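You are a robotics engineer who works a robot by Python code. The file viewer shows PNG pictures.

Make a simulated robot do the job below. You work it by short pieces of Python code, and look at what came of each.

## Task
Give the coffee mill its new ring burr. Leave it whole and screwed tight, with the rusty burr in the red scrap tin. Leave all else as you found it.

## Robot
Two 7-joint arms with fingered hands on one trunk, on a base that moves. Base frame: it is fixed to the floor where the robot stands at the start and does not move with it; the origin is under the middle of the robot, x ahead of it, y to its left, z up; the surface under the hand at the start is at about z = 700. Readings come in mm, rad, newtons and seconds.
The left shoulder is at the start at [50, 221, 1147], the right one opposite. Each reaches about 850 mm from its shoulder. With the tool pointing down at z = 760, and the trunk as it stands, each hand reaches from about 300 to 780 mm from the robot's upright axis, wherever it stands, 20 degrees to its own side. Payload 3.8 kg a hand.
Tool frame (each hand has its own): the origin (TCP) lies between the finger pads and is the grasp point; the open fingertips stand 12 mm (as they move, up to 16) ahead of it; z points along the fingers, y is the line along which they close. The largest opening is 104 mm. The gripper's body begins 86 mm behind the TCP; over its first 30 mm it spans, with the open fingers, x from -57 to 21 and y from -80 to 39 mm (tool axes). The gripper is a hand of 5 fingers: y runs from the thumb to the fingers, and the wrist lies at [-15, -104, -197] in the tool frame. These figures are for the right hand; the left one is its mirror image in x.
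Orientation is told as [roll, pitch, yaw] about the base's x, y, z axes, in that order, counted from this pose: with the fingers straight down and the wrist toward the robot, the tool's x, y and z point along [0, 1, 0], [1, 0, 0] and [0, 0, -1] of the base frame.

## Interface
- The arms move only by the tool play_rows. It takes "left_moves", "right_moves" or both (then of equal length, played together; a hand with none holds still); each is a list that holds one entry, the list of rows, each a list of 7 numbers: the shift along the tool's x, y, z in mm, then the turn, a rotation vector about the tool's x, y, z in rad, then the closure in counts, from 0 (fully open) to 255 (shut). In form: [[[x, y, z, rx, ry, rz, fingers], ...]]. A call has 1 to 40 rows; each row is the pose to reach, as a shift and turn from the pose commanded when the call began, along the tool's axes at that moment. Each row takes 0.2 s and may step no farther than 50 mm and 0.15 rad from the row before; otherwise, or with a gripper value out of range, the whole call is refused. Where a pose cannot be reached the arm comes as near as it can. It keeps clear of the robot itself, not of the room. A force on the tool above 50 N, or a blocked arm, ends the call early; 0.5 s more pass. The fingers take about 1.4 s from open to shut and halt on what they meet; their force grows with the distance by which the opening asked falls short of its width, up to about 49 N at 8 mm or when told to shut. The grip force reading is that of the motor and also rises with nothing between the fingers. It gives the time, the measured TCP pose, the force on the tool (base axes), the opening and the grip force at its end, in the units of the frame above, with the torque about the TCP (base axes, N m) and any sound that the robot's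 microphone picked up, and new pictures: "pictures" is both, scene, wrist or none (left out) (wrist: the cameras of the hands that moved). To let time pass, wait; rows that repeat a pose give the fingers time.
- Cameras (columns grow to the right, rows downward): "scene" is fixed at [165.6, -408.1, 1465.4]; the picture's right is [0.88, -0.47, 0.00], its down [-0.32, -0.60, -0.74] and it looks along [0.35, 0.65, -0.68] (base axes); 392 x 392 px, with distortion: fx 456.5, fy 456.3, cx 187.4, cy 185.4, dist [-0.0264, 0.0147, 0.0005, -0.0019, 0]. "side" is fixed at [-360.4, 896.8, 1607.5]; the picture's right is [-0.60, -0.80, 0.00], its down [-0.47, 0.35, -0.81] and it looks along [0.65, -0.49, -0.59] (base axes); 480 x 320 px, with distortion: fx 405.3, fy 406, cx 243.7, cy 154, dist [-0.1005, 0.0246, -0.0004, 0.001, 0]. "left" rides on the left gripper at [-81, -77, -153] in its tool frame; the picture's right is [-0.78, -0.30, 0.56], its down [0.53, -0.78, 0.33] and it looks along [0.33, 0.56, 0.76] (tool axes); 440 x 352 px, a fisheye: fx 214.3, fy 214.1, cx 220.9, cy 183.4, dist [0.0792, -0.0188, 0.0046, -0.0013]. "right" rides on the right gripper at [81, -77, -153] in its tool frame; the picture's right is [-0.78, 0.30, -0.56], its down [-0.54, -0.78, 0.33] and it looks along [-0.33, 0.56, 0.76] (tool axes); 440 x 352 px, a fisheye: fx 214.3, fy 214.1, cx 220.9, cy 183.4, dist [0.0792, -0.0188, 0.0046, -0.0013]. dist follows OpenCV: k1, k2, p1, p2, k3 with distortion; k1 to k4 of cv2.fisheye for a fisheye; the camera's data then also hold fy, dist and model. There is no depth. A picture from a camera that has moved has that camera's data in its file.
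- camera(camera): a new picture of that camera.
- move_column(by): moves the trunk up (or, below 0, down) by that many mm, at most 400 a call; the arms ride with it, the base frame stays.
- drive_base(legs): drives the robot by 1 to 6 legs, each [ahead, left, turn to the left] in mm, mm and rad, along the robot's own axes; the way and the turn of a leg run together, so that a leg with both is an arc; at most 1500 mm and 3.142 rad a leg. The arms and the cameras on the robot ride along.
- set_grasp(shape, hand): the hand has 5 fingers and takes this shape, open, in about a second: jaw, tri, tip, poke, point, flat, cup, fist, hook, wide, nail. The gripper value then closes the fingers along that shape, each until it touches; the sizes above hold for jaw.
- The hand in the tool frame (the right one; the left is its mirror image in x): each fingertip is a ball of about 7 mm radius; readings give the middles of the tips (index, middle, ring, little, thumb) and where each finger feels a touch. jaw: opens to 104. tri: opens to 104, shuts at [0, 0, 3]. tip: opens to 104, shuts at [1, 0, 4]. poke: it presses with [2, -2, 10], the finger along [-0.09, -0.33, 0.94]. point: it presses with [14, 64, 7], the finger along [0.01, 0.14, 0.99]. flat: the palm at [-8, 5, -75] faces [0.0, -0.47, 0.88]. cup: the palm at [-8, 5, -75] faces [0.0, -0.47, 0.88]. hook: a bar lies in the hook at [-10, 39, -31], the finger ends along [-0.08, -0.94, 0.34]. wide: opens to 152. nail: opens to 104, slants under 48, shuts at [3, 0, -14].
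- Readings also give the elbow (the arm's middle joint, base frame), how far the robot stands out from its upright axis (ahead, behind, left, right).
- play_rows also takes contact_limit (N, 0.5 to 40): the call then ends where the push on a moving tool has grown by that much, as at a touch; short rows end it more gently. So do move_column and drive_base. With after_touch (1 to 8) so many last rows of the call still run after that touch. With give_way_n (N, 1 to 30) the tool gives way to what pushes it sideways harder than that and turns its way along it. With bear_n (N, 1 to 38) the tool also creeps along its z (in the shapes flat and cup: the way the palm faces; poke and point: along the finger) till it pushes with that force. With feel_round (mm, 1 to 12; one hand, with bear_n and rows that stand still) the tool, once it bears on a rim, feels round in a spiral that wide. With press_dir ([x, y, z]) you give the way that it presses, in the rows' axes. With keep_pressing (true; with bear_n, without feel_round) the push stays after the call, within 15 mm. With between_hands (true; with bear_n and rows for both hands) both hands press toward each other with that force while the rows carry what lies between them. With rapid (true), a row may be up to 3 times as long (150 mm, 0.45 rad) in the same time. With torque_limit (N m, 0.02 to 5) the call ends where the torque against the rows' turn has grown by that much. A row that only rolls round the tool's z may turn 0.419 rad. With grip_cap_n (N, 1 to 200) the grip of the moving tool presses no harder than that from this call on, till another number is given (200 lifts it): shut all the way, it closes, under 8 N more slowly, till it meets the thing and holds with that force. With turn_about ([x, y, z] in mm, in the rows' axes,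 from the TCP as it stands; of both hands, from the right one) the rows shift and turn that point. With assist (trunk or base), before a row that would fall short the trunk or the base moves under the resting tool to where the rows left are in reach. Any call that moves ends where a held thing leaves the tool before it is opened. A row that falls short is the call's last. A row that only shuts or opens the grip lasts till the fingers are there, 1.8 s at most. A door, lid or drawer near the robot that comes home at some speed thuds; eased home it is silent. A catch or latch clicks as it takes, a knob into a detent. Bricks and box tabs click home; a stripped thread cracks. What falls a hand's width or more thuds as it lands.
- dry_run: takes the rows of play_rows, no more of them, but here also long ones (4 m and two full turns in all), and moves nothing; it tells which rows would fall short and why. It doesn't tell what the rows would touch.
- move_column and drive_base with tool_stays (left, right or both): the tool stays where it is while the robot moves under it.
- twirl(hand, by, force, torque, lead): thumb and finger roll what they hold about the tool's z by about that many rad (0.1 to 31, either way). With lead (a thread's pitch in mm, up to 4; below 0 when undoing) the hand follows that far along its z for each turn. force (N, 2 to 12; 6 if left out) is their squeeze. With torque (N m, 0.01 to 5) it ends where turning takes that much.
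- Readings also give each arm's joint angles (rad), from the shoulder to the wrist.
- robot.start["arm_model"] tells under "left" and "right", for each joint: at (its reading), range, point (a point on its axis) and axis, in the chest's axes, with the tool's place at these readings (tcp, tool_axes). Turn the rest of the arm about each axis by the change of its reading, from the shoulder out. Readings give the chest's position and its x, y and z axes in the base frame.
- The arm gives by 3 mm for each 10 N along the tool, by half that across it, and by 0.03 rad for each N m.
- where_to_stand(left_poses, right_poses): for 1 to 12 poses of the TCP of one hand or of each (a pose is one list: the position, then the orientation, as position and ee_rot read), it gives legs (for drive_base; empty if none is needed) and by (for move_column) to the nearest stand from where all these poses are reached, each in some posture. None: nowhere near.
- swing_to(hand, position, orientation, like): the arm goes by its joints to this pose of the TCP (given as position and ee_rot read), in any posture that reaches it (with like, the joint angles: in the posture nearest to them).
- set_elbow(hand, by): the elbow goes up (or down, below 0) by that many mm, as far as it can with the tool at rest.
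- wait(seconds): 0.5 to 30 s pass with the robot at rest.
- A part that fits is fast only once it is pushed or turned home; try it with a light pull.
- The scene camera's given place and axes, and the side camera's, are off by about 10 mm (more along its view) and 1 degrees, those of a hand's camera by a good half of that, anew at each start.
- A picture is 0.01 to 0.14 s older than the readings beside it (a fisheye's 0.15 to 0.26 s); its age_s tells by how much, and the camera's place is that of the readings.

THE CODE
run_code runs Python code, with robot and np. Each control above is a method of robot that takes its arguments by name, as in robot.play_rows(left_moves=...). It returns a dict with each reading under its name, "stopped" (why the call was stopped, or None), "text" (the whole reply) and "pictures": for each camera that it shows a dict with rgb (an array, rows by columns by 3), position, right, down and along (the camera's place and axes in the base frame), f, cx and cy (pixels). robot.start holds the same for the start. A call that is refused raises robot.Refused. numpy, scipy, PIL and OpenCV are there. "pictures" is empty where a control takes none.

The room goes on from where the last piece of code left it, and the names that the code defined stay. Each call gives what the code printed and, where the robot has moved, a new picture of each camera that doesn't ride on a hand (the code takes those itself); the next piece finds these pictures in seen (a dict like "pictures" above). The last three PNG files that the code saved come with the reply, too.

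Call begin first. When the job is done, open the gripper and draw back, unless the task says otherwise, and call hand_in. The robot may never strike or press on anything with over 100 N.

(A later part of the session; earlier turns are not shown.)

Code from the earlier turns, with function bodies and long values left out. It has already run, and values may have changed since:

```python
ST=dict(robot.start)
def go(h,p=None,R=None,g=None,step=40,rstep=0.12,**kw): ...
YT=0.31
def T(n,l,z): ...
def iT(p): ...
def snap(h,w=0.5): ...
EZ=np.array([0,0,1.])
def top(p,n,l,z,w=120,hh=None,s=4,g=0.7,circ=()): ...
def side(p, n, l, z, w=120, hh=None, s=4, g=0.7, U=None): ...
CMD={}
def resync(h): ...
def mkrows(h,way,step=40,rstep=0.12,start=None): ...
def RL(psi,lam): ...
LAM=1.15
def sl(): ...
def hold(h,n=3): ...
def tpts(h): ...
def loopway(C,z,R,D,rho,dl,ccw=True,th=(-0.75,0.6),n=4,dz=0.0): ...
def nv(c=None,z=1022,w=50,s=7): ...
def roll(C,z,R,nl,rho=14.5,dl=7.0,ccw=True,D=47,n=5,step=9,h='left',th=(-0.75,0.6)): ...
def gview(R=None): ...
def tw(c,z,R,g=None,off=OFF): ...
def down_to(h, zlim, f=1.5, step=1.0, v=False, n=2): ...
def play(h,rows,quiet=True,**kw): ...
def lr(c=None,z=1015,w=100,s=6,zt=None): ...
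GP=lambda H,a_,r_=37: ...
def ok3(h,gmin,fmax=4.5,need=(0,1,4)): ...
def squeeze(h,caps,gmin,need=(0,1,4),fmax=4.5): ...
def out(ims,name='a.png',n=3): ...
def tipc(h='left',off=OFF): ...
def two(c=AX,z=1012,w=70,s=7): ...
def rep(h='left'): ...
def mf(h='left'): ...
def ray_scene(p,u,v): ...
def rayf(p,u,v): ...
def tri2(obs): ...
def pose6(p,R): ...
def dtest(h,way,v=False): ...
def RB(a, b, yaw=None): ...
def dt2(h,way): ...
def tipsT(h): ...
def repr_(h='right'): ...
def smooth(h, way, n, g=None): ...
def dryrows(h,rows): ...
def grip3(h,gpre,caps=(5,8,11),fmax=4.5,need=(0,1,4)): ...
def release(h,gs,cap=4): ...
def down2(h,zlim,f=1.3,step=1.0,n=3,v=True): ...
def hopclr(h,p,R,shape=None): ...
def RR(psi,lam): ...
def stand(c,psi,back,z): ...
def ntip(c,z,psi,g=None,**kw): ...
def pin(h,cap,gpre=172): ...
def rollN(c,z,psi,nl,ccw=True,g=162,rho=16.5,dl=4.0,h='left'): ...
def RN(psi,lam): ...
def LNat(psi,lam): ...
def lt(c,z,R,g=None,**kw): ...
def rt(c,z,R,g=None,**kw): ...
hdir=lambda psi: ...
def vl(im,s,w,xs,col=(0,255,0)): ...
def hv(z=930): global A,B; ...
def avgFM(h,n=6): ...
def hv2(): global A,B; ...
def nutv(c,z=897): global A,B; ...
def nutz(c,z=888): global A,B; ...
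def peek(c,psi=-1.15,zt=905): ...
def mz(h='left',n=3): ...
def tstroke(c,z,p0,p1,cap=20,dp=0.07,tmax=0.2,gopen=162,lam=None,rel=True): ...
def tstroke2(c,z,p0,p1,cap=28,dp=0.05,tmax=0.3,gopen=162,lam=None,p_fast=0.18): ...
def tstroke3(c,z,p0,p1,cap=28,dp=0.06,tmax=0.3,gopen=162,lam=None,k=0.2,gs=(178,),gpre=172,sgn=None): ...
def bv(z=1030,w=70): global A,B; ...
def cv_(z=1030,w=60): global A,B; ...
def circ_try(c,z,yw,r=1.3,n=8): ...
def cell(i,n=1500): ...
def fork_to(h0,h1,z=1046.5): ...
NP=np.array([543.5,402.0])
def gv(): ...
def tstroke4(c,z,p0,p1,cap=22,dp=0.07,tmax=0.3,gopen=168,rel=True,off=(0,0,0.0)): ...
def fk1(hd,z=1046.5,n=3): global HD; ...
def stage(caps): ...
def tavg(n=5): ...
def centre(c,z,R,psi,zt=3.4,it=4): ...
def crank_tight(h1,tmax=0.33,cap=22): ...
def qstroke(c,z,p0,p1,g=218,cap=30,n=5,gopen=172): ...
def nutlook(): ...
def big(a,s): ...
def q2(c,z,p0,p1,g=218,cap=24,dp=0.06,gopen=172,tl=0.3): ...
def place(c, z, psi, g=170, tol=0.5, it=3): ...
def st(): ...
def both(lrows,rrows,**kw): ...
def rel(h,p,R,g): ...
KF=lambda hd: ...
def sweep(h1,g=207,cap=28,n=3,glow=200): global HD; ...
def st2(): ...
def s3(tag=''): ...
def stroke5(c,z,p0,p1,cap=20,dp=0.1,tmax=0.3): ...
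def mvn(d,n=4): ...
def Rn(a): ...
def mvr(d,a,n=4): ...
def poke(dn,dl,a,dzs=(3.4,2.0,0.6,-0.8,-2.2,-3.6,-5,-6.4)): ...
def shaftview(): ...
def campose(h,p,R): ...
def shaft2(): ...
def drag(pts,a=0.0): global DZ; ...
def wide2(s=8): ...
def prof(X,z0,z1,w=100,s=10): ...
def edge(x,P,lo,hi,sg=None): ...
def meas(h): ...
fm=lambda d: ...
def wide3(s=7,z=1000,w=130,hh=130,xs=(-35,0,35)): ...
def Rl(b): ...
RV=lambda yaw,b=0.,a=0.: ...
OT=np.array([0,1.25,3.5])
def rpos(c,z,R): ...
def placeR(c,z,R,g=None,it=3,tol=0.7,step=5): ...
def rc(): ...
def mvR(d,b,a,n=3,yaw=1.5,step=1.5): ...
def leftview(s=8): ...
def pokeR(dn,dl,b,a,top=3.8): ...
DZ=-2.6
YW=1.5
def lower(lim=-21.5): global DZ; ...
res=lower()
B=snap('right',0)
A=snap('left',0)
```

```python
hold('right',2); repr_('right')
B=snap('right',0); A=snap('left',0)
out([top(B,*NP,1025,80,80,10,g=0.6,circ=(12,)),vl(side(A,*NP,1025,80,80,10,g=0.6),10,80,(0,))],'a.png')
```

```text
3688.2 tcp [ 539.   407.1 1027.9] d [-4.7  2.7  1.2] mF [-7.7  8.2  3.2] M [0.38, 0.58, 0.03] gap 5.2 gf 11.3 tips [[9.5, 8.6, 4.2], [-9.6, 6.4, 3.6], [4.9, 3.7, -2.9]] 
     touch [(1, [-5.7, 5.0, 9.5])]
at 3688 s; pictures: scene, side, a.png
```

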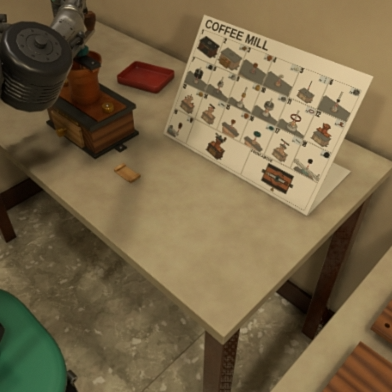

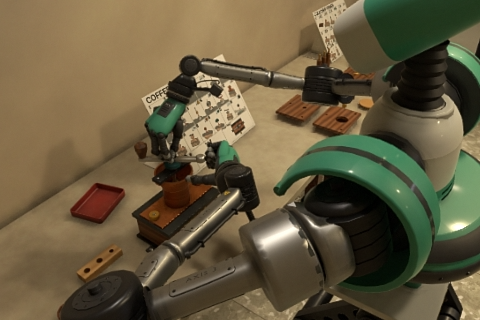

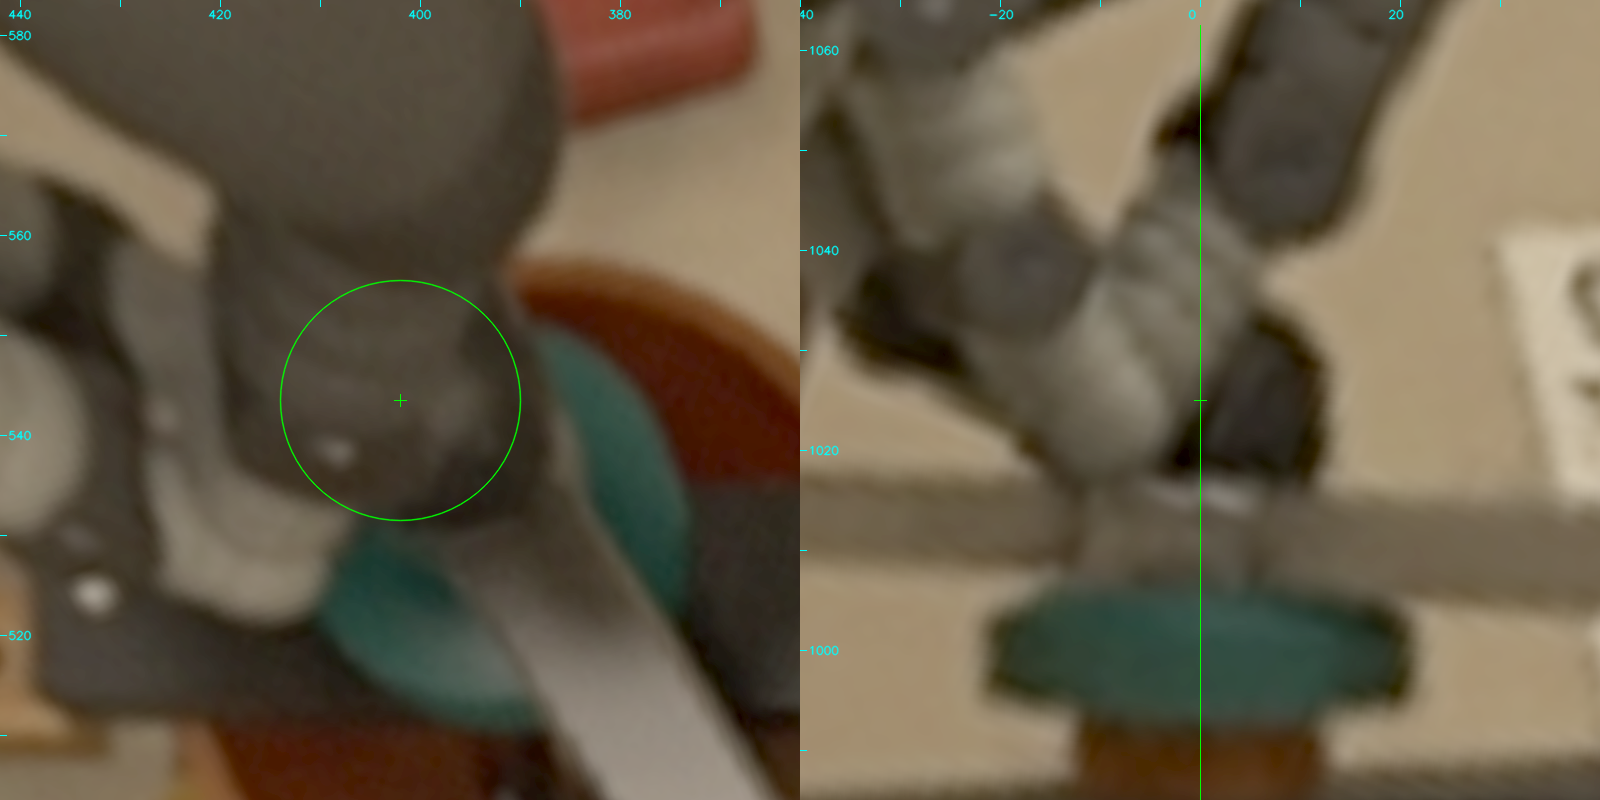

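```python
play('right',[[0,0,0,0,0,0,215]],grip_cap_n=4); play('right',[[0,0,0,0,0,0,160]]); hold('right',1); repr_('right')
p,R=CMD['right']; go('right',p+EZ*50,RV(1.5),step=12,contact_limit=3); hold('right',3); resync('right'); repr_('right')
B=snap('right',0); A=snap('left',0)
out([top(B,*NP,1016,190,190,5,g=0.6,circ=(12,73)),vl(side(A,*NP,1010,90,110,8,g=0.6),8,90,(0,))],'a.png')
```

```text
3696.0 tcp [ 542.8  405.  1027.2] d [-0.8  0.6  0.5] mF [-0.1  0.3  0.1] M [-0.05, 0.0, -0.01] gap 38.4 gf 0.1 tips [[8.3, 26.4, 4.2], [-8.7, 25.6, 4.1], [-0.1, -26.5, 2.5]] 
     touch [] 
3699.1 tcp [ 542.2  402.9 1077.7] d [0. 0. 0.] mF [-0.1  0.2 -0.3] M [-0.02, -0.02, 0.03] gap 38.4 gf 0.0 tips [[8.3, 26.4, 4.2], [-8.7, 25.6, 4.1], [-0.1, -26.5, 2.5]] 
     touch []
at 3699 s; pictures: scene, side, a.png
```

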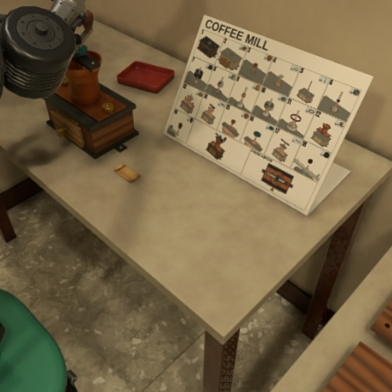

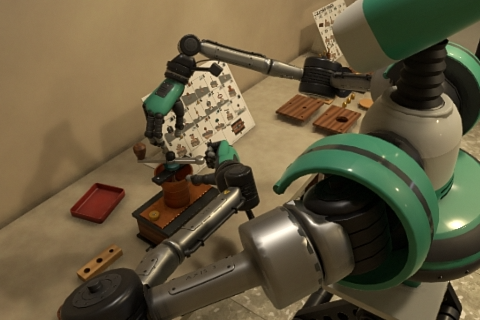

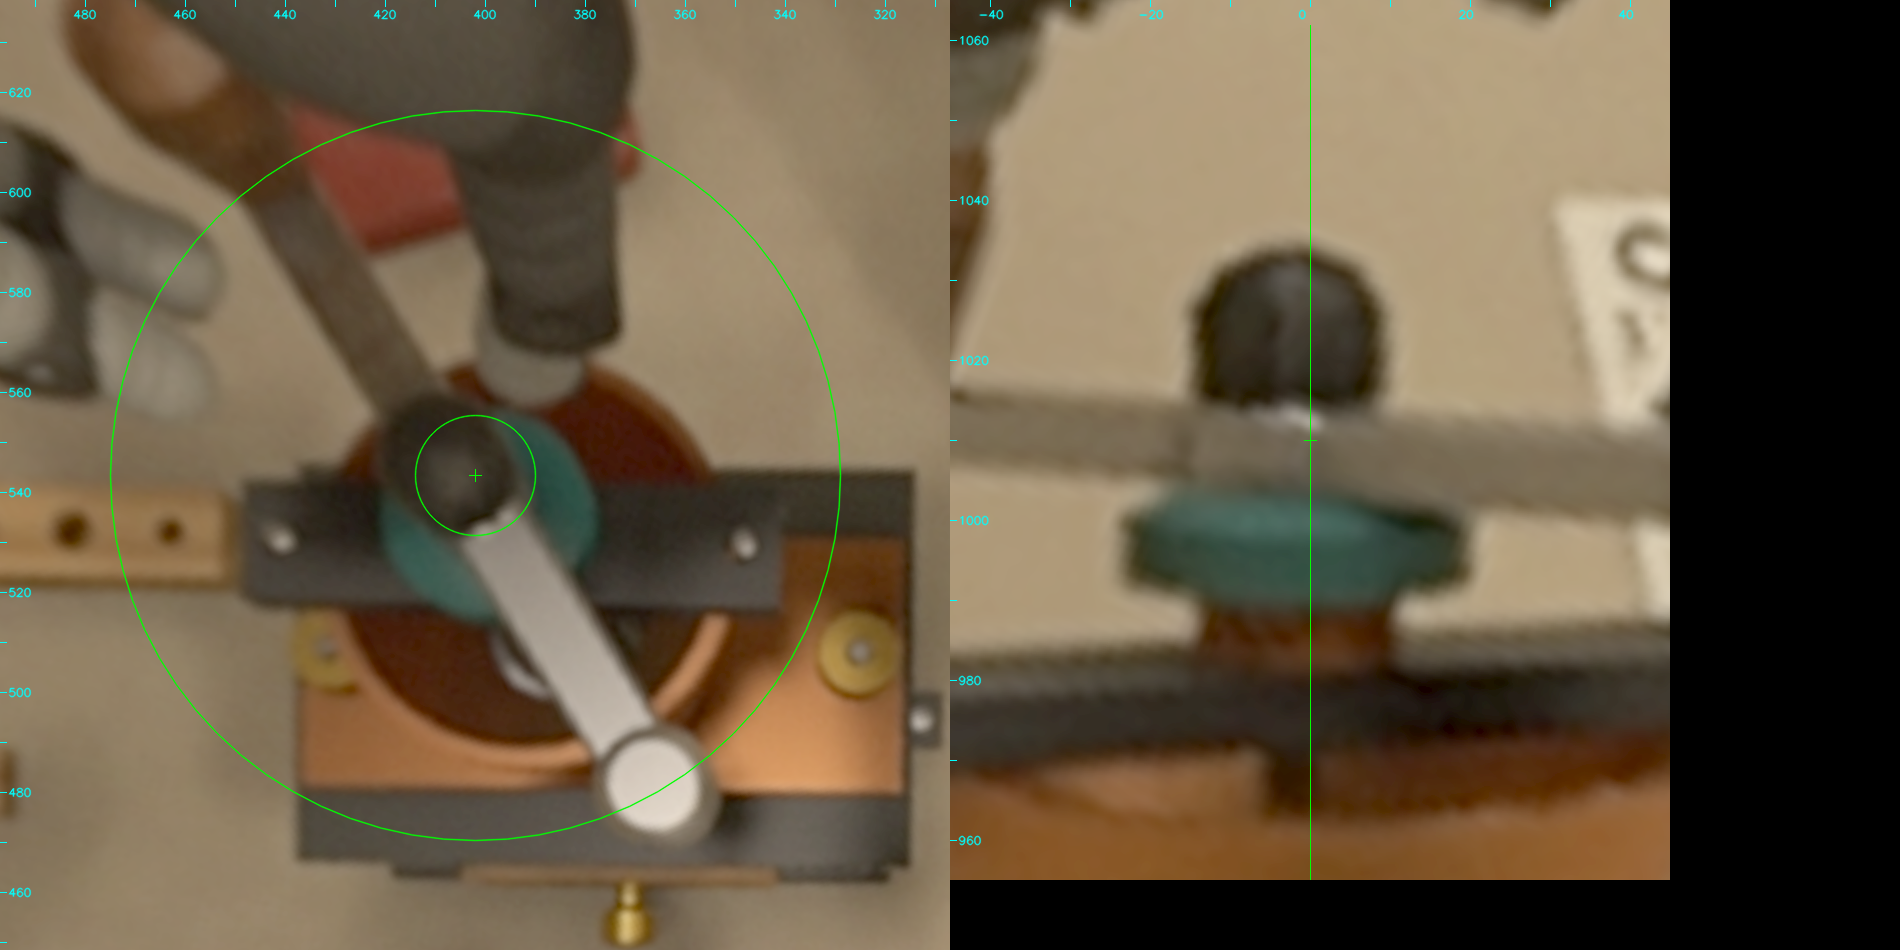

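```python
AXF=np.array([543.3,403.0])
CW=lambda hd,r=71.5: AXF-r*np.array([np.cos(hd),np.sin(hd)])
def lf(hd,z=1015.0,g=160): 
    return tw(CW(hd),z,RL(-1.5+0.6*hd,LAM),g)
resync('left')
w=lf(0.58,1055); r=play('left',mkrows('left',[w],step=15,rstep=0.08)); hold('left',2)
w=lf(0.58); r=go('left',*w,step=6,contact_limit=2.5); hold('left',3); rep()
B=snap('right',0); out([top(B,*CW(0.58),1016,100,100,7,g=0.6,circ=(12,))],'a.png')
```

```text
3704.2 tip [ 486.8  362.4 1015.7] d [ 3.3 -1.4  0.7] F [-0.5  0.2  0.9] M [ 0. -0. -0.] gap 39.4 gf 0.0 I [-0.8, 27.0, 4.3] T [-0.1, -27.2, 2.2] touch []
at 3704 s; pictures: scene, side, a.png
```

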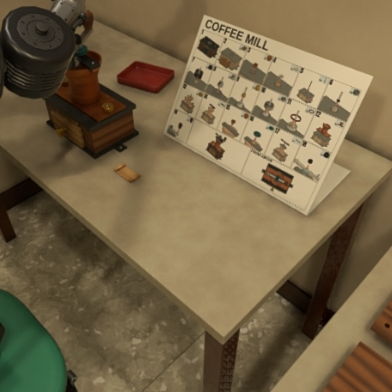

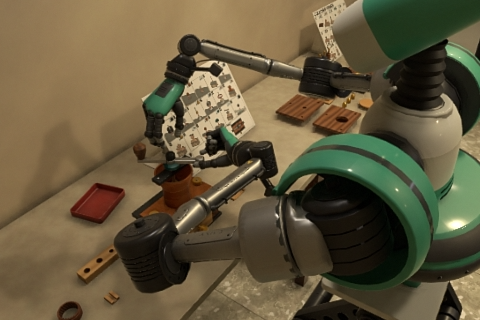

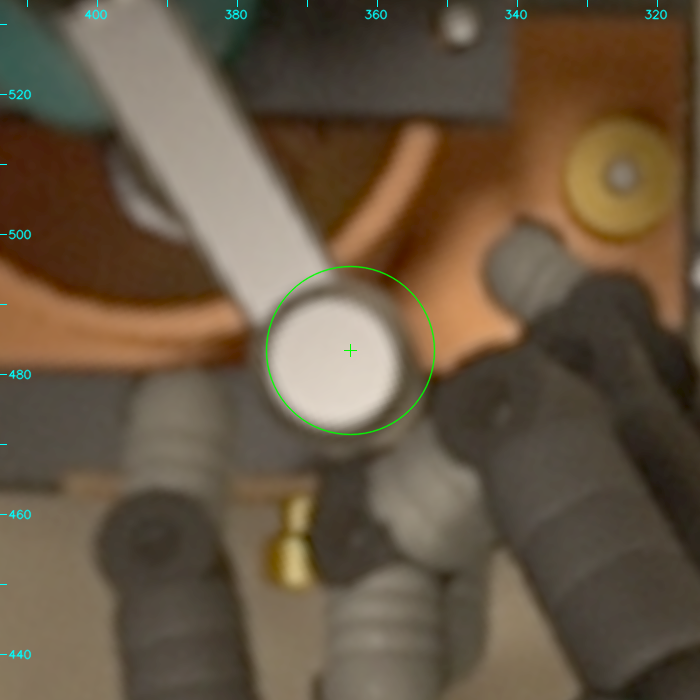

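```python
resync('left')
def lsweep(h0,h1):
    n=max(1,int(round(abs(h1-h0)/0.1))); hs=np.linspace(h0,h1,n+1)[1:]
    for k in range(0,len(hs),3):
        r=play('left',mkrows('left',[lf(hd) for hd in hs[k:k+3]],step=5,rstep=0.06)); hold('left',2)
        print(round(hs[k:k+3][-1],2),tipc().round(1),mf('left'),[(i,t) for i,t in enumerate(tpts('left')) if t is not None],r.get('stopped') or '')
        if np.linalg.norm(mf('left'))>4 or r.get('stopped'): return False
    return True
ok=lsweep(0.58,-0.5) and lsweep(-0.5,0.1); HL=0.1
B=snap('right',0); A=snap('left',0)
out([top(B,520,402,1016,170,170,5,g=0.6),vl(side(A,*NP,1020,70,90,9,g=0.6),9,70,(0,))],'a.png')
```

```text
0.29 [ 473.7  383.8 1015.4] [-0.   0.1  0.1] [] 
-0.01 [ 470.1  404.4 1014.9] [ 0.  -0.2  0.2] [] 
-0.3 [ 475.4  425.9 1016.5] [ 0.3 -0.4  0.2] [] 
-0.5 [ 479.7  436.  1017.4] [-0.2 -0.   0.3] [] 
-0.2 [ 472.8  416.6 1014.7] [-0.4 -0.2  0.1] [] 
0.1 [ 471.7  395.9 1016.8] [ 0.2  0.  -0. ] []
at 3717 s; pictures: scene, side, a.png
```

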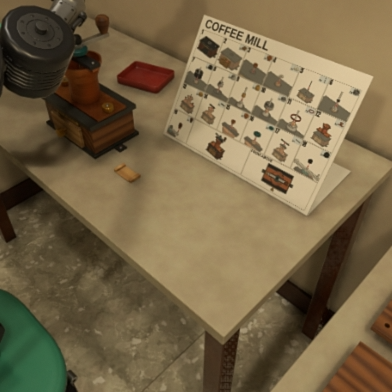

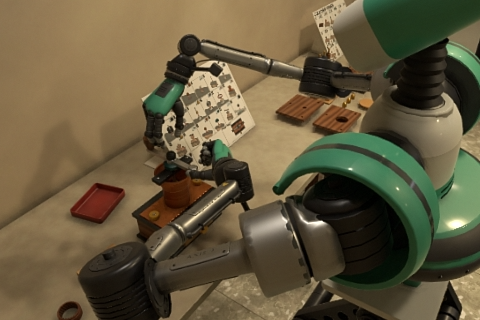

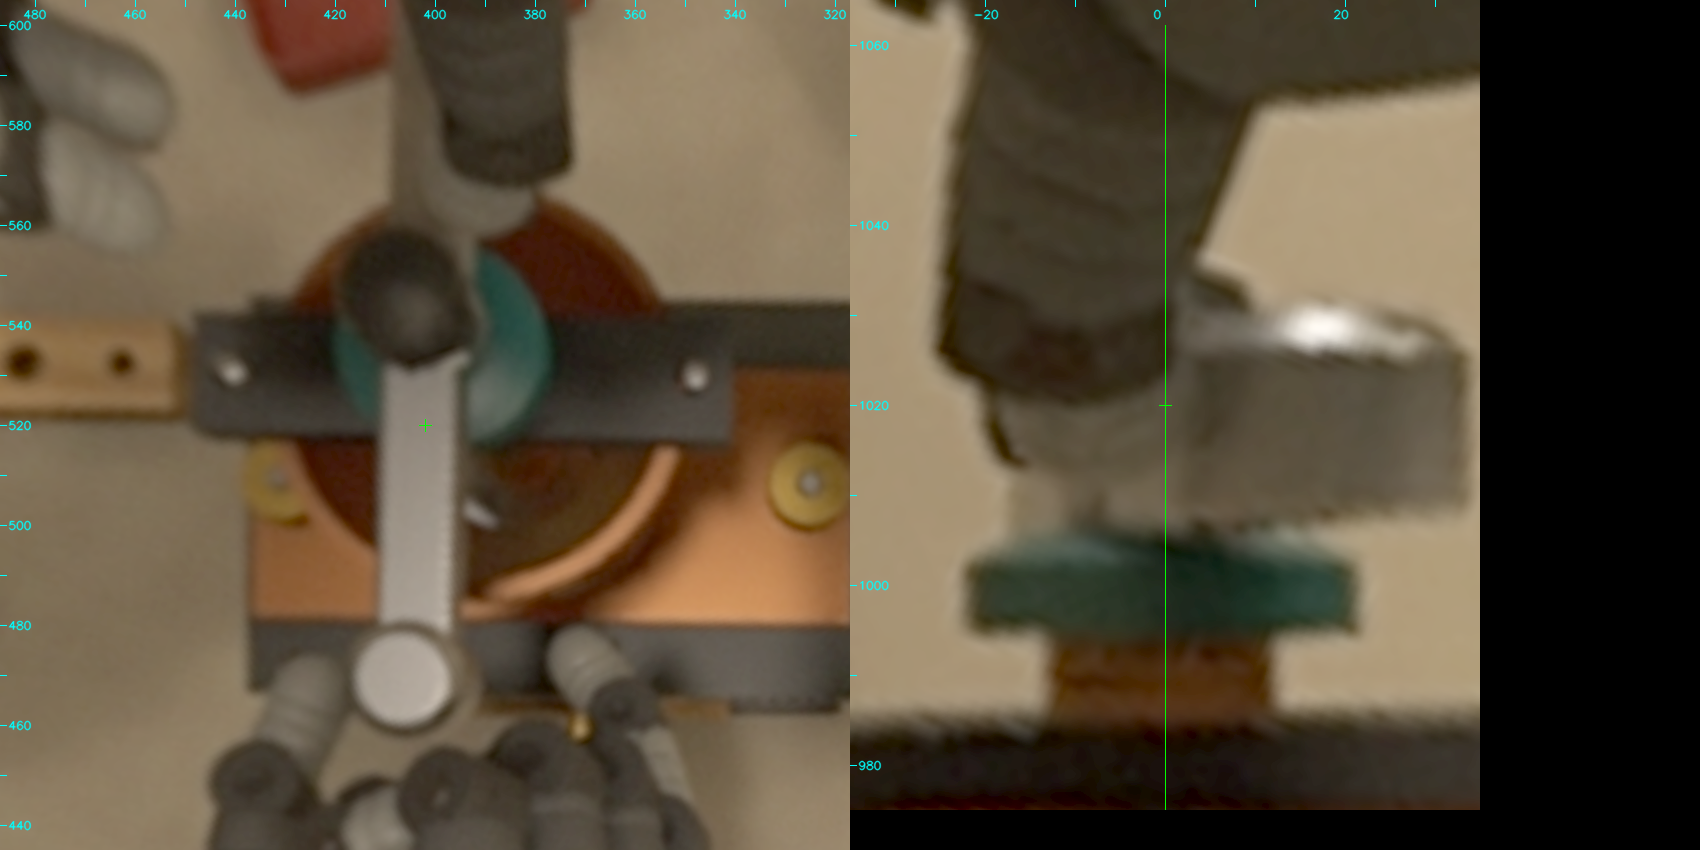

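```python
w=tw(CW(0.1,69.5),1014.5,RL(-1.44,LAM),160); go('left',*w,step=2); hold('left',1)
resync('right')
R1=RV(1.84)
go('right',rpos(AXF,1045,R1),R1,165,step=12,rstep=0.08); hold('right',1)
r=go('right',rpos(AXF,1027,R1),R1,165,step=5,contact_limit=2.5); hold('right',2); repr_('right')
cr=placeR(AXF,1025.3,R1,step=2); print(cr,rc(),mf('right'))
play('right',[[0,0,0,0,0,0,255]],grip_cap_n=5); hold('right',3); repr_('right')
play('right',[[0,0,0,0,0,0,175]]); hold('right',2); repr_('right')
B=snap('right',0); A=snap('left',0)
out([top(B,*NP,1020,80,80,9,g=0.6,circ=(12,)),vl(side(A,*NP,1020,70,80,9,g=0.6),9,70,(0,))],'a.png')
```

```text
3721.0 tcp [ 544.1  402.2 1029.6] d [ 0.5  0.4 -0.9] mF [-0.3 -0.5  0.4] M [-0.01, 0.0, -0.01] gap 36.1 gf 0.0 tips [[8.3, 26.4, 4.2], [-7.6, 25.8, 4.0], [0.2, -26.2, 2.6]] 
     touch [] 
[ 542.8  402.8 1025.1] [ 543.1  402.9 1025.1] [-0.1 -0.1 -0.1]
3726.4 tcp [ 542.8  402.5 1029.3] d [-0.4  0.9  0.7] mF [0.1 0.1 0.1] M [0.03, 0.02, 0.05] gap 18.4 gf 3.5 tips [[8.7, 14.0, 4.2], [-8.3, 16.6, 4.4], [-0.4, -17.6, 2.0]] 
     touch [(0, [5.2, 10.2, 4.3]), (1, [-5.9, 11.7, 3.9]), (4, [-0.9, -11.9, 3.6])] 
3728.3 tcp [ 542.8  402.4 1029.3] d [-0.3  0.8  0.7] mF [0.4 0.1 0.3] M [0.01, 0.0, -0.02] gap 29.2 gf 0.0 tips [[8.4, 22.7, 4.9], [-8.7, 23.8, 3.7], [-0.3, -23.9, 3.1]] 
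     touch []
at 3728 s; pictures: scene, side, a.png
```

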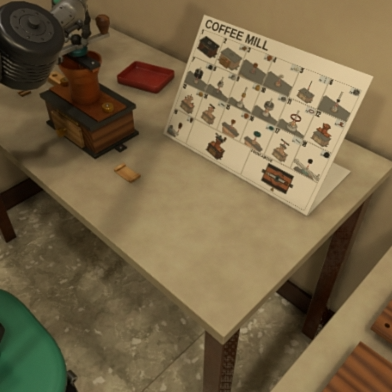

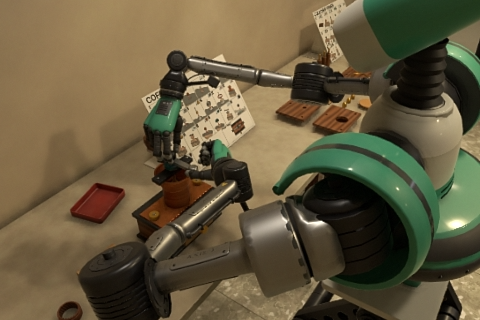

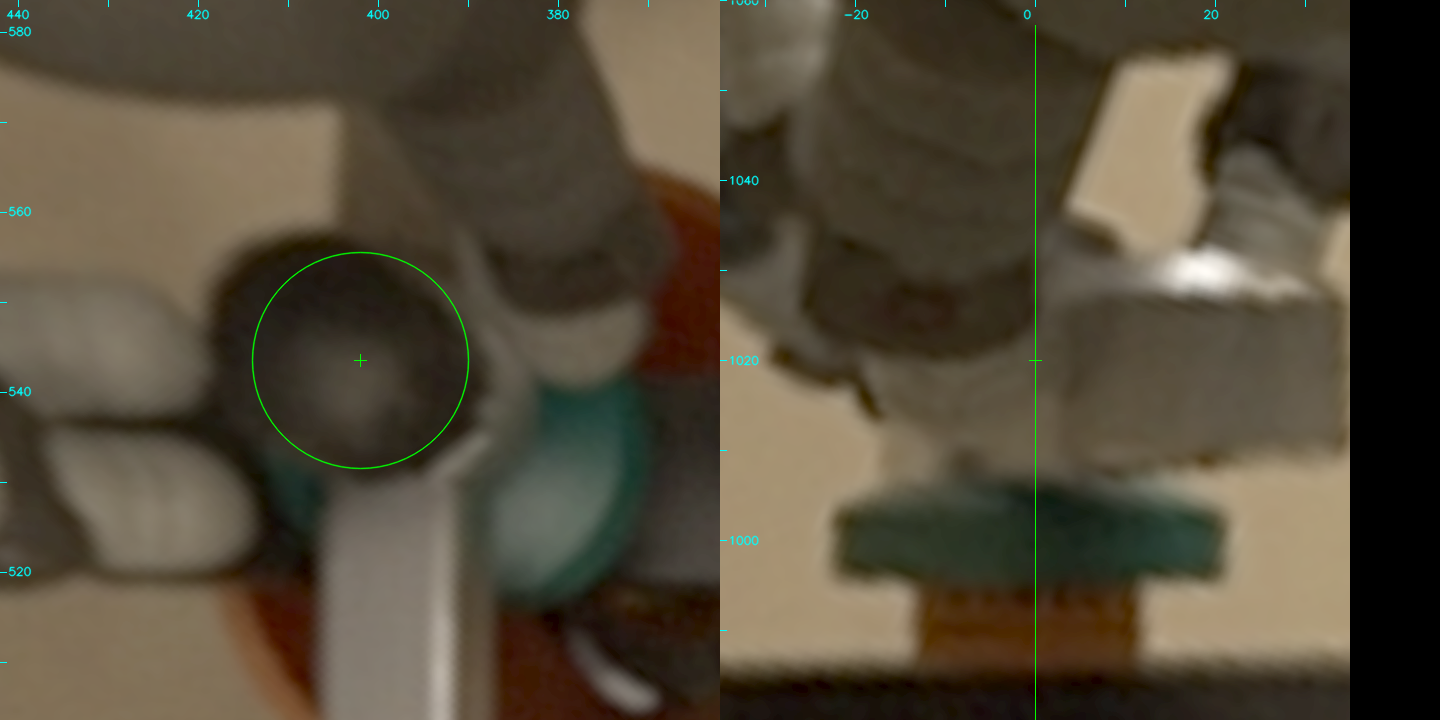

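```python
def vstroke(G=213,cap=18,y0=1.78,y1=1.30,z=1023.5,tl=0.28,dy=0.08,pre=2):
    h='right'; R0_=RV(y0)
    c=placeR(AXF,z,R0_,g=172,step=3); P=T(*c); print('at',rc().round(1),mf(h),end=' ')
    if np.linalg.norm(mf(h))>1.5: print('touching'); return None
    n=int(round((y0-y1)/dy)); ys=[y0]*pre+list(np.linspace(y0,y1,n+1)[1:])
    rows=[rel(h,P-RV(y)@OT,RV(y),G) for y in ys]
    r=play(h,rows,grip_cap_n=cap,torque_limit=tl); t=tpts(h); LF=iT(ST['left_ft_force'])
    res=dict(Mz=ST['right_moment'][2],stop_Nm=round(float(LF[1])*0.072,3),F=iT(ST['right_ft_force']).round(1).tolist(),LF=LF.round(1).tolist(),gf=ST['right_grip_force'],gap=ST['right_finger_gap'],t=[t[0],t[1],t[4]],Lt=tpts('left')[4],c=rc().round(1).tolist(),yaw=round(ST['right_ee_rot'][2]-YT,2),stop=r.get('stopped'))
    play(h,[[0,0,0,0,0,0,172]]); hold(h,2); print(res)
    return res
res=vstroke()
B=snap('right',0); A=snap('left',0)
out([top(B,510,402,1020,130,130,6,g=0.6),vl(side(A,*NP,1020,70,80,9,g=0.6),9,70,(0,))],'a.png')
```

```text
at [ 542.7  402.7 1024.6] [-0.2 -0.3  0. ] {'Mz': -0.01, 'stop_Nm': 0.005, 'F': [-0.5, -0.3, 1.8], 'LF': [0.1, 0.1, 1.3], 'gf': 1.3, 'gap': 13.6, 't': [[5.2, 8.1, 3.4], [-9.6, 12.6, 4.2], [0.5, -10.2, 3.1]], 'Lt': None, 'c': [543.3, 403.8, 1024.4], 'yaw': 1.3, 'stop': None}
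at 3736 s; pictures: scene, side, a.png
```

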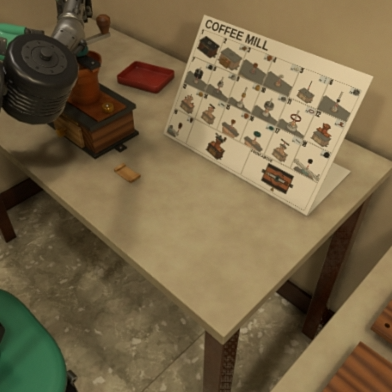

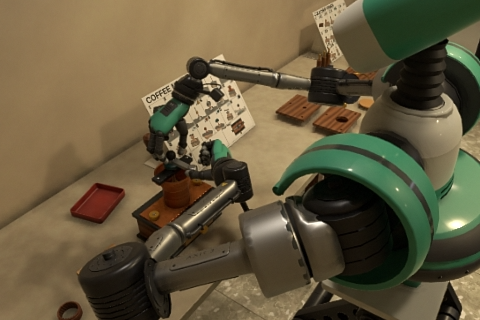

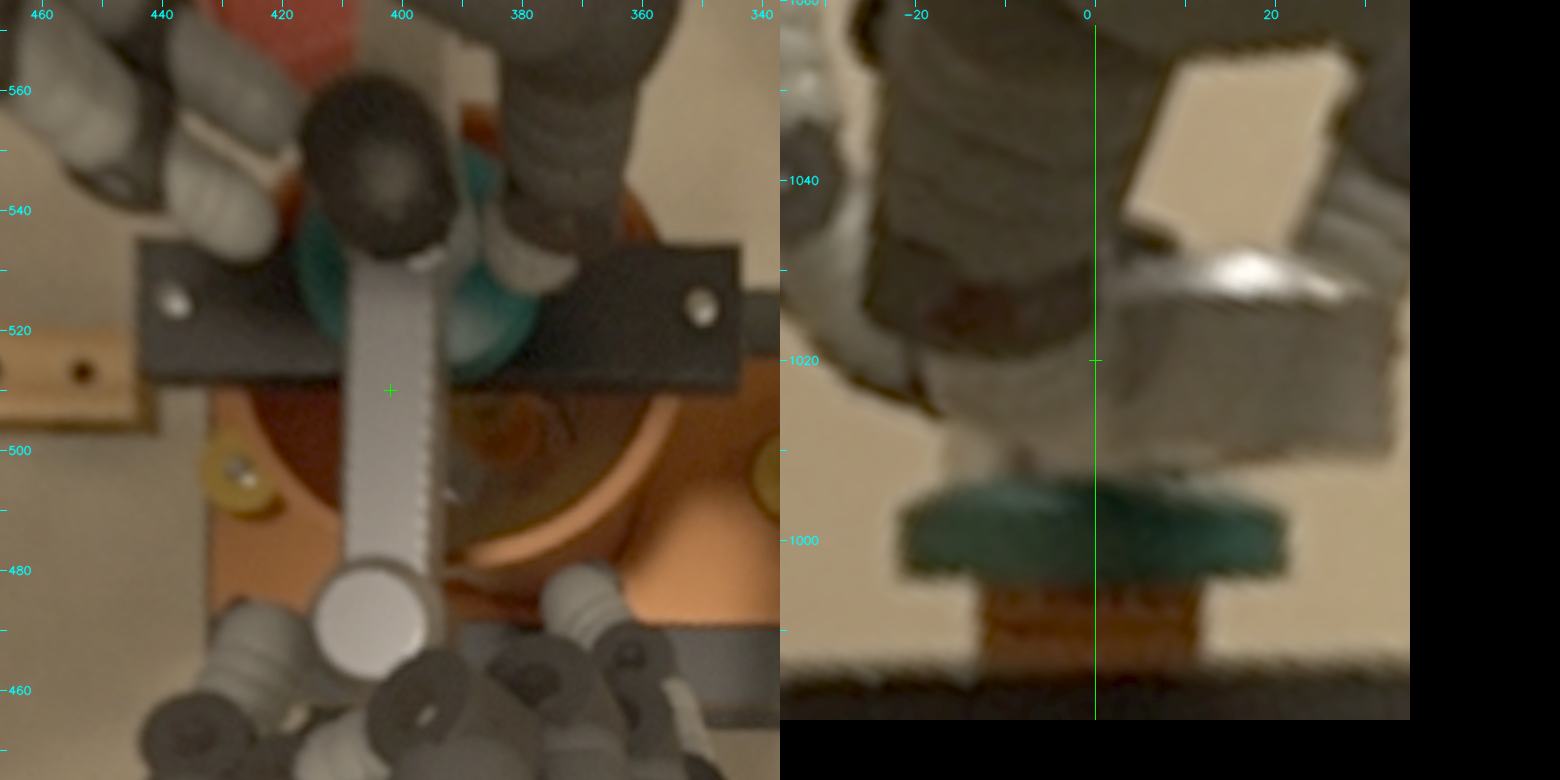

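```python
def circ3(t):
    P=np.array([t[0][:2],t[1][:2],t[4][:2]],float); A=2*(P[1:]-P[0]); b=(P[1:]**2).sum(1)-(P[0]**2).sum(); c=np.linalg.solve(A,b); return c,np.linalg.norm(P[0]-c)
def vs(tag):
    t=tpts('right'); LF=iT(ST['left_ft_force']); F=iT(ST['right_ft_force']); ok=all(t[k] is not None for k in (0,1,4)); c=r_=None
    if ok:
        c,r_=circ3(t); zt=np.mean([t[k][2] for k in (0,1,4)]); ok=abs(c[0])<3.5 and r_>10.3 and zt<5.5 and np.linalg.norm(F)<7
    print(tag,'yaw',round(ST['right_ee_rot'][2]-YT,2),'Mz',ST['right_moment'][2],'stopNm',round(float(LF[1])*0.072,2),'F',F.round(1),'gf',ST['right_grip_force'],'gap',ST['right_finger_gap'],'c',None if c is None else c.round(1),None if r_ is None else round(r_,1),[t[k] for k in (0,1,4)],'pos',rc().round(1),ST.get('stopped') or '')
    return ok,ST['right_moment'][2],float(LF[1])*0.072
def vstroke2(cap=14,y0=1.78,y1=1.30,z=1023.0,tl=0.28,dy=0.08,ax=None):
    h='right'; c=placeR(AXF if ax is None else ax,z,RV(y0),g=175,step=3); P=T(*c); print('at',rc().round(1),mf(h))
    if np.linalg.norm(mf(h))>1.5: print('touching'); return None
    play(h,[[0,0,0,0,0,0,255]],grip_cap_n=5); ok,m,f=vs('5N')
    if ok: play(h,[[0,0,0,0,0,0,255]]*2,grip_cap_n=min(cap,10)); ok,m,f=vs('10N')
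    if ok:
        n=int(round((y0-y1)/dy)); ys=[y0]+list(np.linspace(y0,y1,n+1)[1:])
        r=play(h,[rel(h,P-RV(y)@OT,RV(y),255) for y in ys],grip_cap_n=cap,torque_limit=tl); ok,m,f=vs('end')
    play(h,[[0,0,0,0,0,0,175]]); hold(h,2)
    return ok,m,f
res=vstroke2()
def both2():
    B=snap('right',0); A=snap('left',0)
    out([top(B,510,402,1020,130,130,6,g=0.6),vl(side(A,*NP,1020,70,80,9,g=0.6),9,70,(0,))],'a.png')
both2()
```

```text
at [ 542.7  402.1 1023.7] [-0.4  0.1  0.3]
5N yaw 1.78 Mz 0.01 stopNm -0.02 F [-1.3  0.4  3.1] gf 3.1 gap 16.1 c None None [None, None, [0.1, -12.0, 2.9]] pos [ 543.2  403.7 1025.9]
at 3743 s; pictures: scene, side, a.png
```

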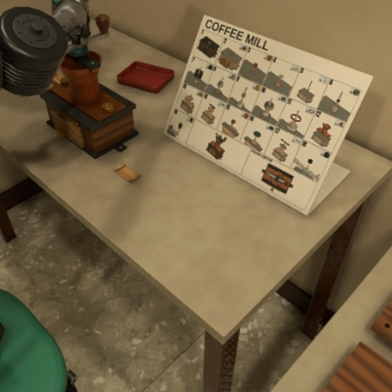

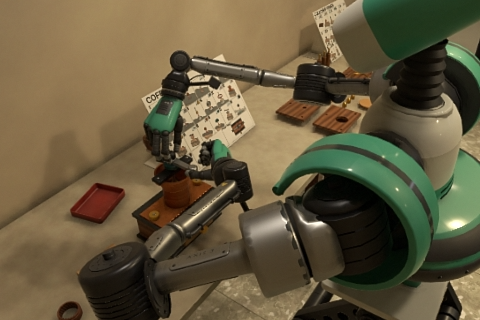

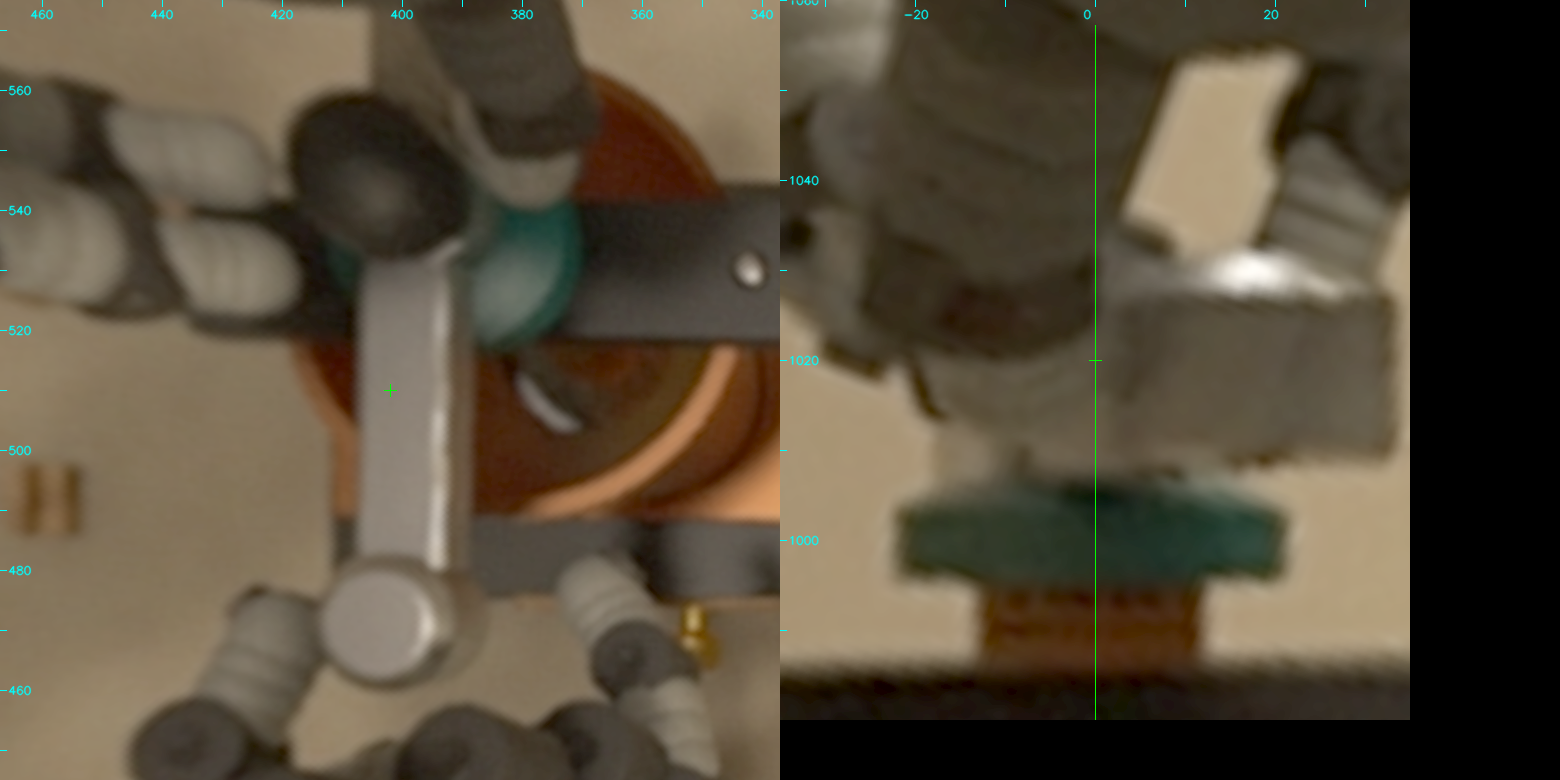

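```python
resync('right')
res=vstroke2(cap=14,y0=1.85,y1=1.29,z=1025.8); both2()
```

```text
at [ 543.2  403.4 1025.5] [-0.2 -0.3 -0.1]
5N yaw 1.85 Mz -0.01 stopNm 0.06 F [-0.8  0.2  0.5] gf 2.8 gap 19.9 c [-1.6 -0.3] 12.8 [[4.9, 10.8, 4.7], [-7.2, 11.3, 4.2], [-2.0, -13.1, 3.0]] pos [ 543.   403.6 1025.6] 
10N yaw 1.85 Mz 0.01 stopNm 0.02 F [-0.8  0.5 -0.2] gf 8.0 gap 17.2 c [-2.4  0.2] 12.3 [[5.5, 9.6, 3.8], [-8.1, 11.1, 3.1], [-1.0, -12.1, 3.1]] pos [ 542.8  403.  1025.5] 
end yaw 1.3 Mz 0.04 stopNm 0.09 F [0.7 7.4 5.2] gf 0.2 gap 9.5 c None None [None, [-7.3, 5.2, 6.9], None] pos [ 541.2  408.5 1032.3]
at 3754 s; pictures: scene, side, a.png
```

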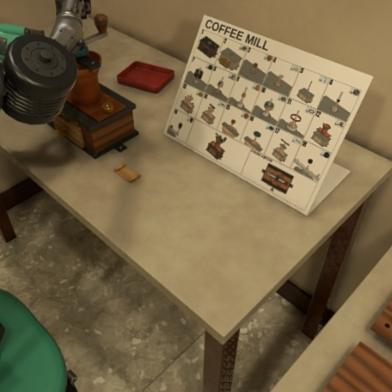

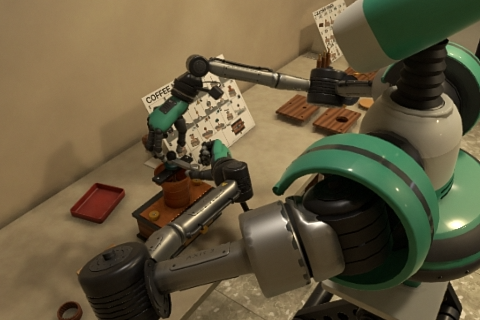

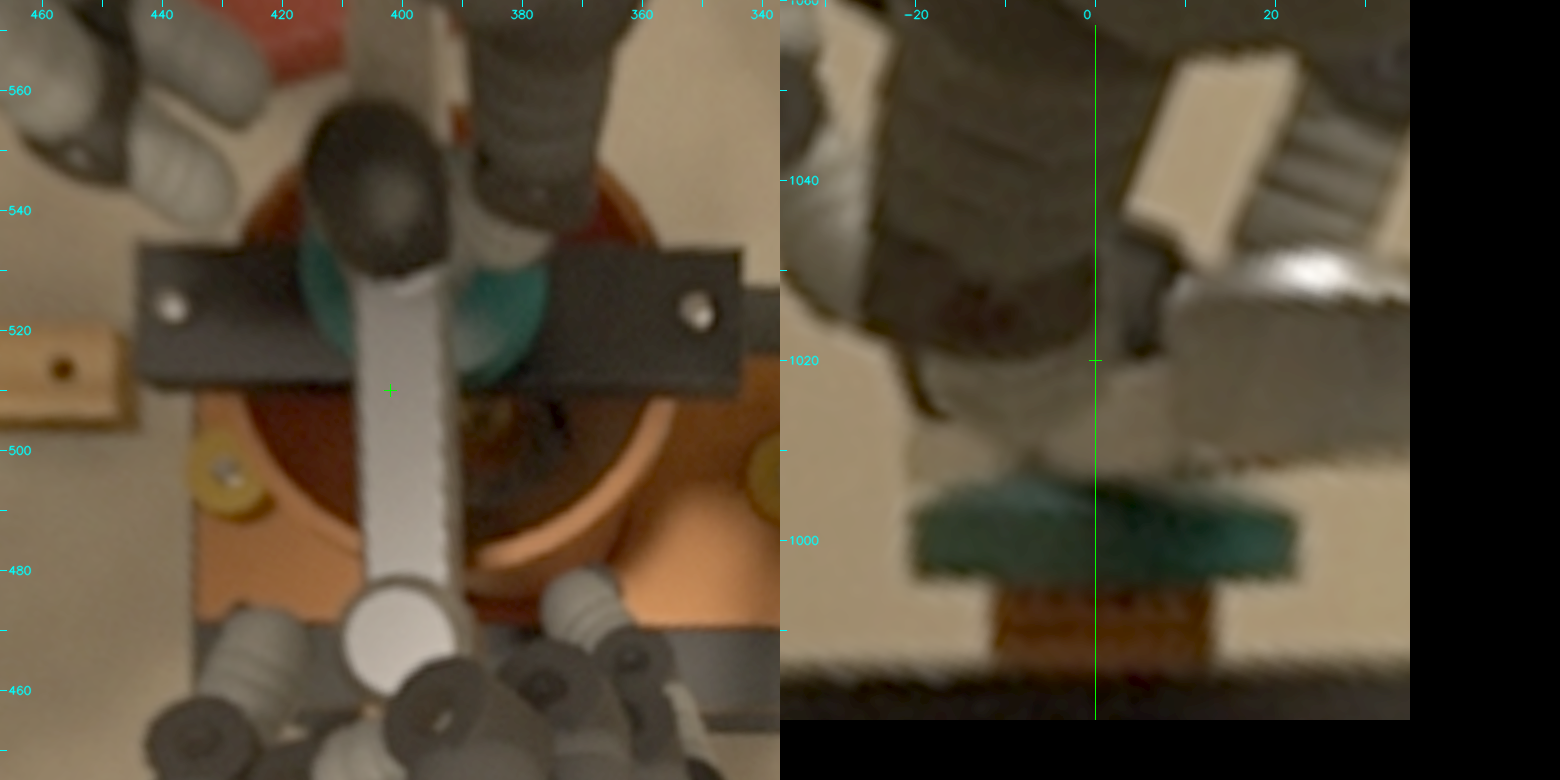

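```python
def lpush(hd,z=1014.5,r=69.5):
    global HL
    rr=go('left',*tw(CW(hd,r),z,RL(-1.5+0.6*hd,LAM),160),step=4,rstep=0.06); HL=hd; return rr
def vs(tag):
    t=tpts('right'); LF=iT(ST['left_ft_force']); F=iT(ST['right_ft_force']); ok=all(t[k] is not None for k in (0,1,4)); c=r_=None
    f=float(LF[1]*np.cos(HL-0.13)-LF[0]*np.sin(HL-0.13))*0.072
    if ok:
        c,r_=circ3(t); zt=np.mean([t[k][2] for k in (0,1,4)]); ok=abs(c[0])<4.5 and r_>10.3 and zt<5.5 and np.linalg.norm(F)<7
    print(tag,'Mz',ST['right_moment'][2],'stopNm',round(f,2),'F',F.round(1),'gf',ST['right_grip_force'],'gap',ST['right_finger_gap'],'c',None if c is None else c.round(1),None if r_ is None else round(r_,1),[t[k] for k in (0,1,4)],'pos',rc().round(1),ST.get('stopped') or '')
    return ok,ST['right_moment'][2],f
def vstatic(yaw,h1,z=1026.0,ax=(545.0,403.0),caps=(10,15),tmax=0.29,dh=0.08):
    h='right'; c=placeR(ax,z,RV(yaw),g=175,step=3); print('at',rc().round(1),mf(h))
    if np.linalg.norm(mf(h))>1.5: print('touching'); return None
    play(h,[[0,0,0,0,0,0,255]],grip_cap_n=5); ok,m,f=vs('5N'); best=0
    for cp in caps:
        if ok: play(h,[[0,0,0,0,0,0,255]]*2,grip_cap_n=cp); ok,m,f=vs('%dN'%cp)
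    while ok and HL<h1-1e-6:
        lpush(min(h1,HL+(dh if best<0.1 else dh/2))); ok,m,f=vs('hl%.2f'%HL); best=max(best,(m+f)/2)
        if (m+f)/2>tmax: break
    play(h,[[0,0,0,0,0,0,175]]); hold(h,2)
    return best
resync('right')
go('right',rpos((544,403),1030,RV(1.74)),RV(1.74),170,step=4,rstep=0.08); hold('right',2); resync('right')
lpush(0.15)
print(vstatic(1.74,0.5)); both2()
```

```text
at [ 545.   401.8 1025.3] [ 0.1  0.2 -0. ]
5N Mz 0.01 stopNm -0.05 F [-1.4  0.2 -0.4] gf 3.2 gap 18.8 c [ 0.1 -0.1] 12.0 [[5.7, 10.6, 3.7], [-4.9, 10.9, 3.7], [0.7, -12.1, 2.7]] pos [ 544.9  402.2 1025.3] 
10N Mz 0.02 stopNm 0.0 F [ 0.   0.7 -0.2] gf 7.1 gap 17.8 c [ 1.  -0.3] 11.6 [[7.2, 9.5, 3.9], [-4.8, 9.7, 3.5], [0.3, -11.9, 2.7]] pos [ 544.9  402.2 1025.1] 
15N Mz 0.04 stopNm 0.02 F [ 0.4  0.3 -0.4] gf 10.9 gap 17.1 c [0.2 0.2] 11.8 [[6.5, 10.1, 3.9], [-6.2, 10.1, 3.6], [-0.4, -11.6, 3.7]] pos [ 544.8  402.  1025.3] 
hl0.23 Mz -0.02 stopNm -0.0 F [-0.1  1.3  0.6] gf 10.7 gap 16.5 c [-0.   0.3] 11.7 [[6.5, 10.0, 4.3], [-5.9, 10.4, 3.9], [0.1, -11.4, 2.2]] pos [ 544.9  401.9 1025.3] 
hl0.31 Mz -0.01 stopNm 0.0 F [-0.6  0.4  2.4] gf 10.8 gap 15.1 c [0.5 0.4] 12.2 [[8.2, 9.9, 3.2], [-5.5, 11.0, 9.9], [-0.3, -11.8, 2.1]] pos [ 544.8  400.7 1027.2] 
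hl0.39 Mz 0.01 stopNm -0.04 F [-0.3  0.1  1.9] gf 15.0 gap 12.4 c [1.8 0.2] 12.2 [[8.4, 10.5, 4.8], [-5.7, 9.9, 10.3], [0.1, -11.9, 2.2]] pos [ 544.6  401.1 1027.3] 
0
at 3767 s; pictures: scene, side, a.png
```

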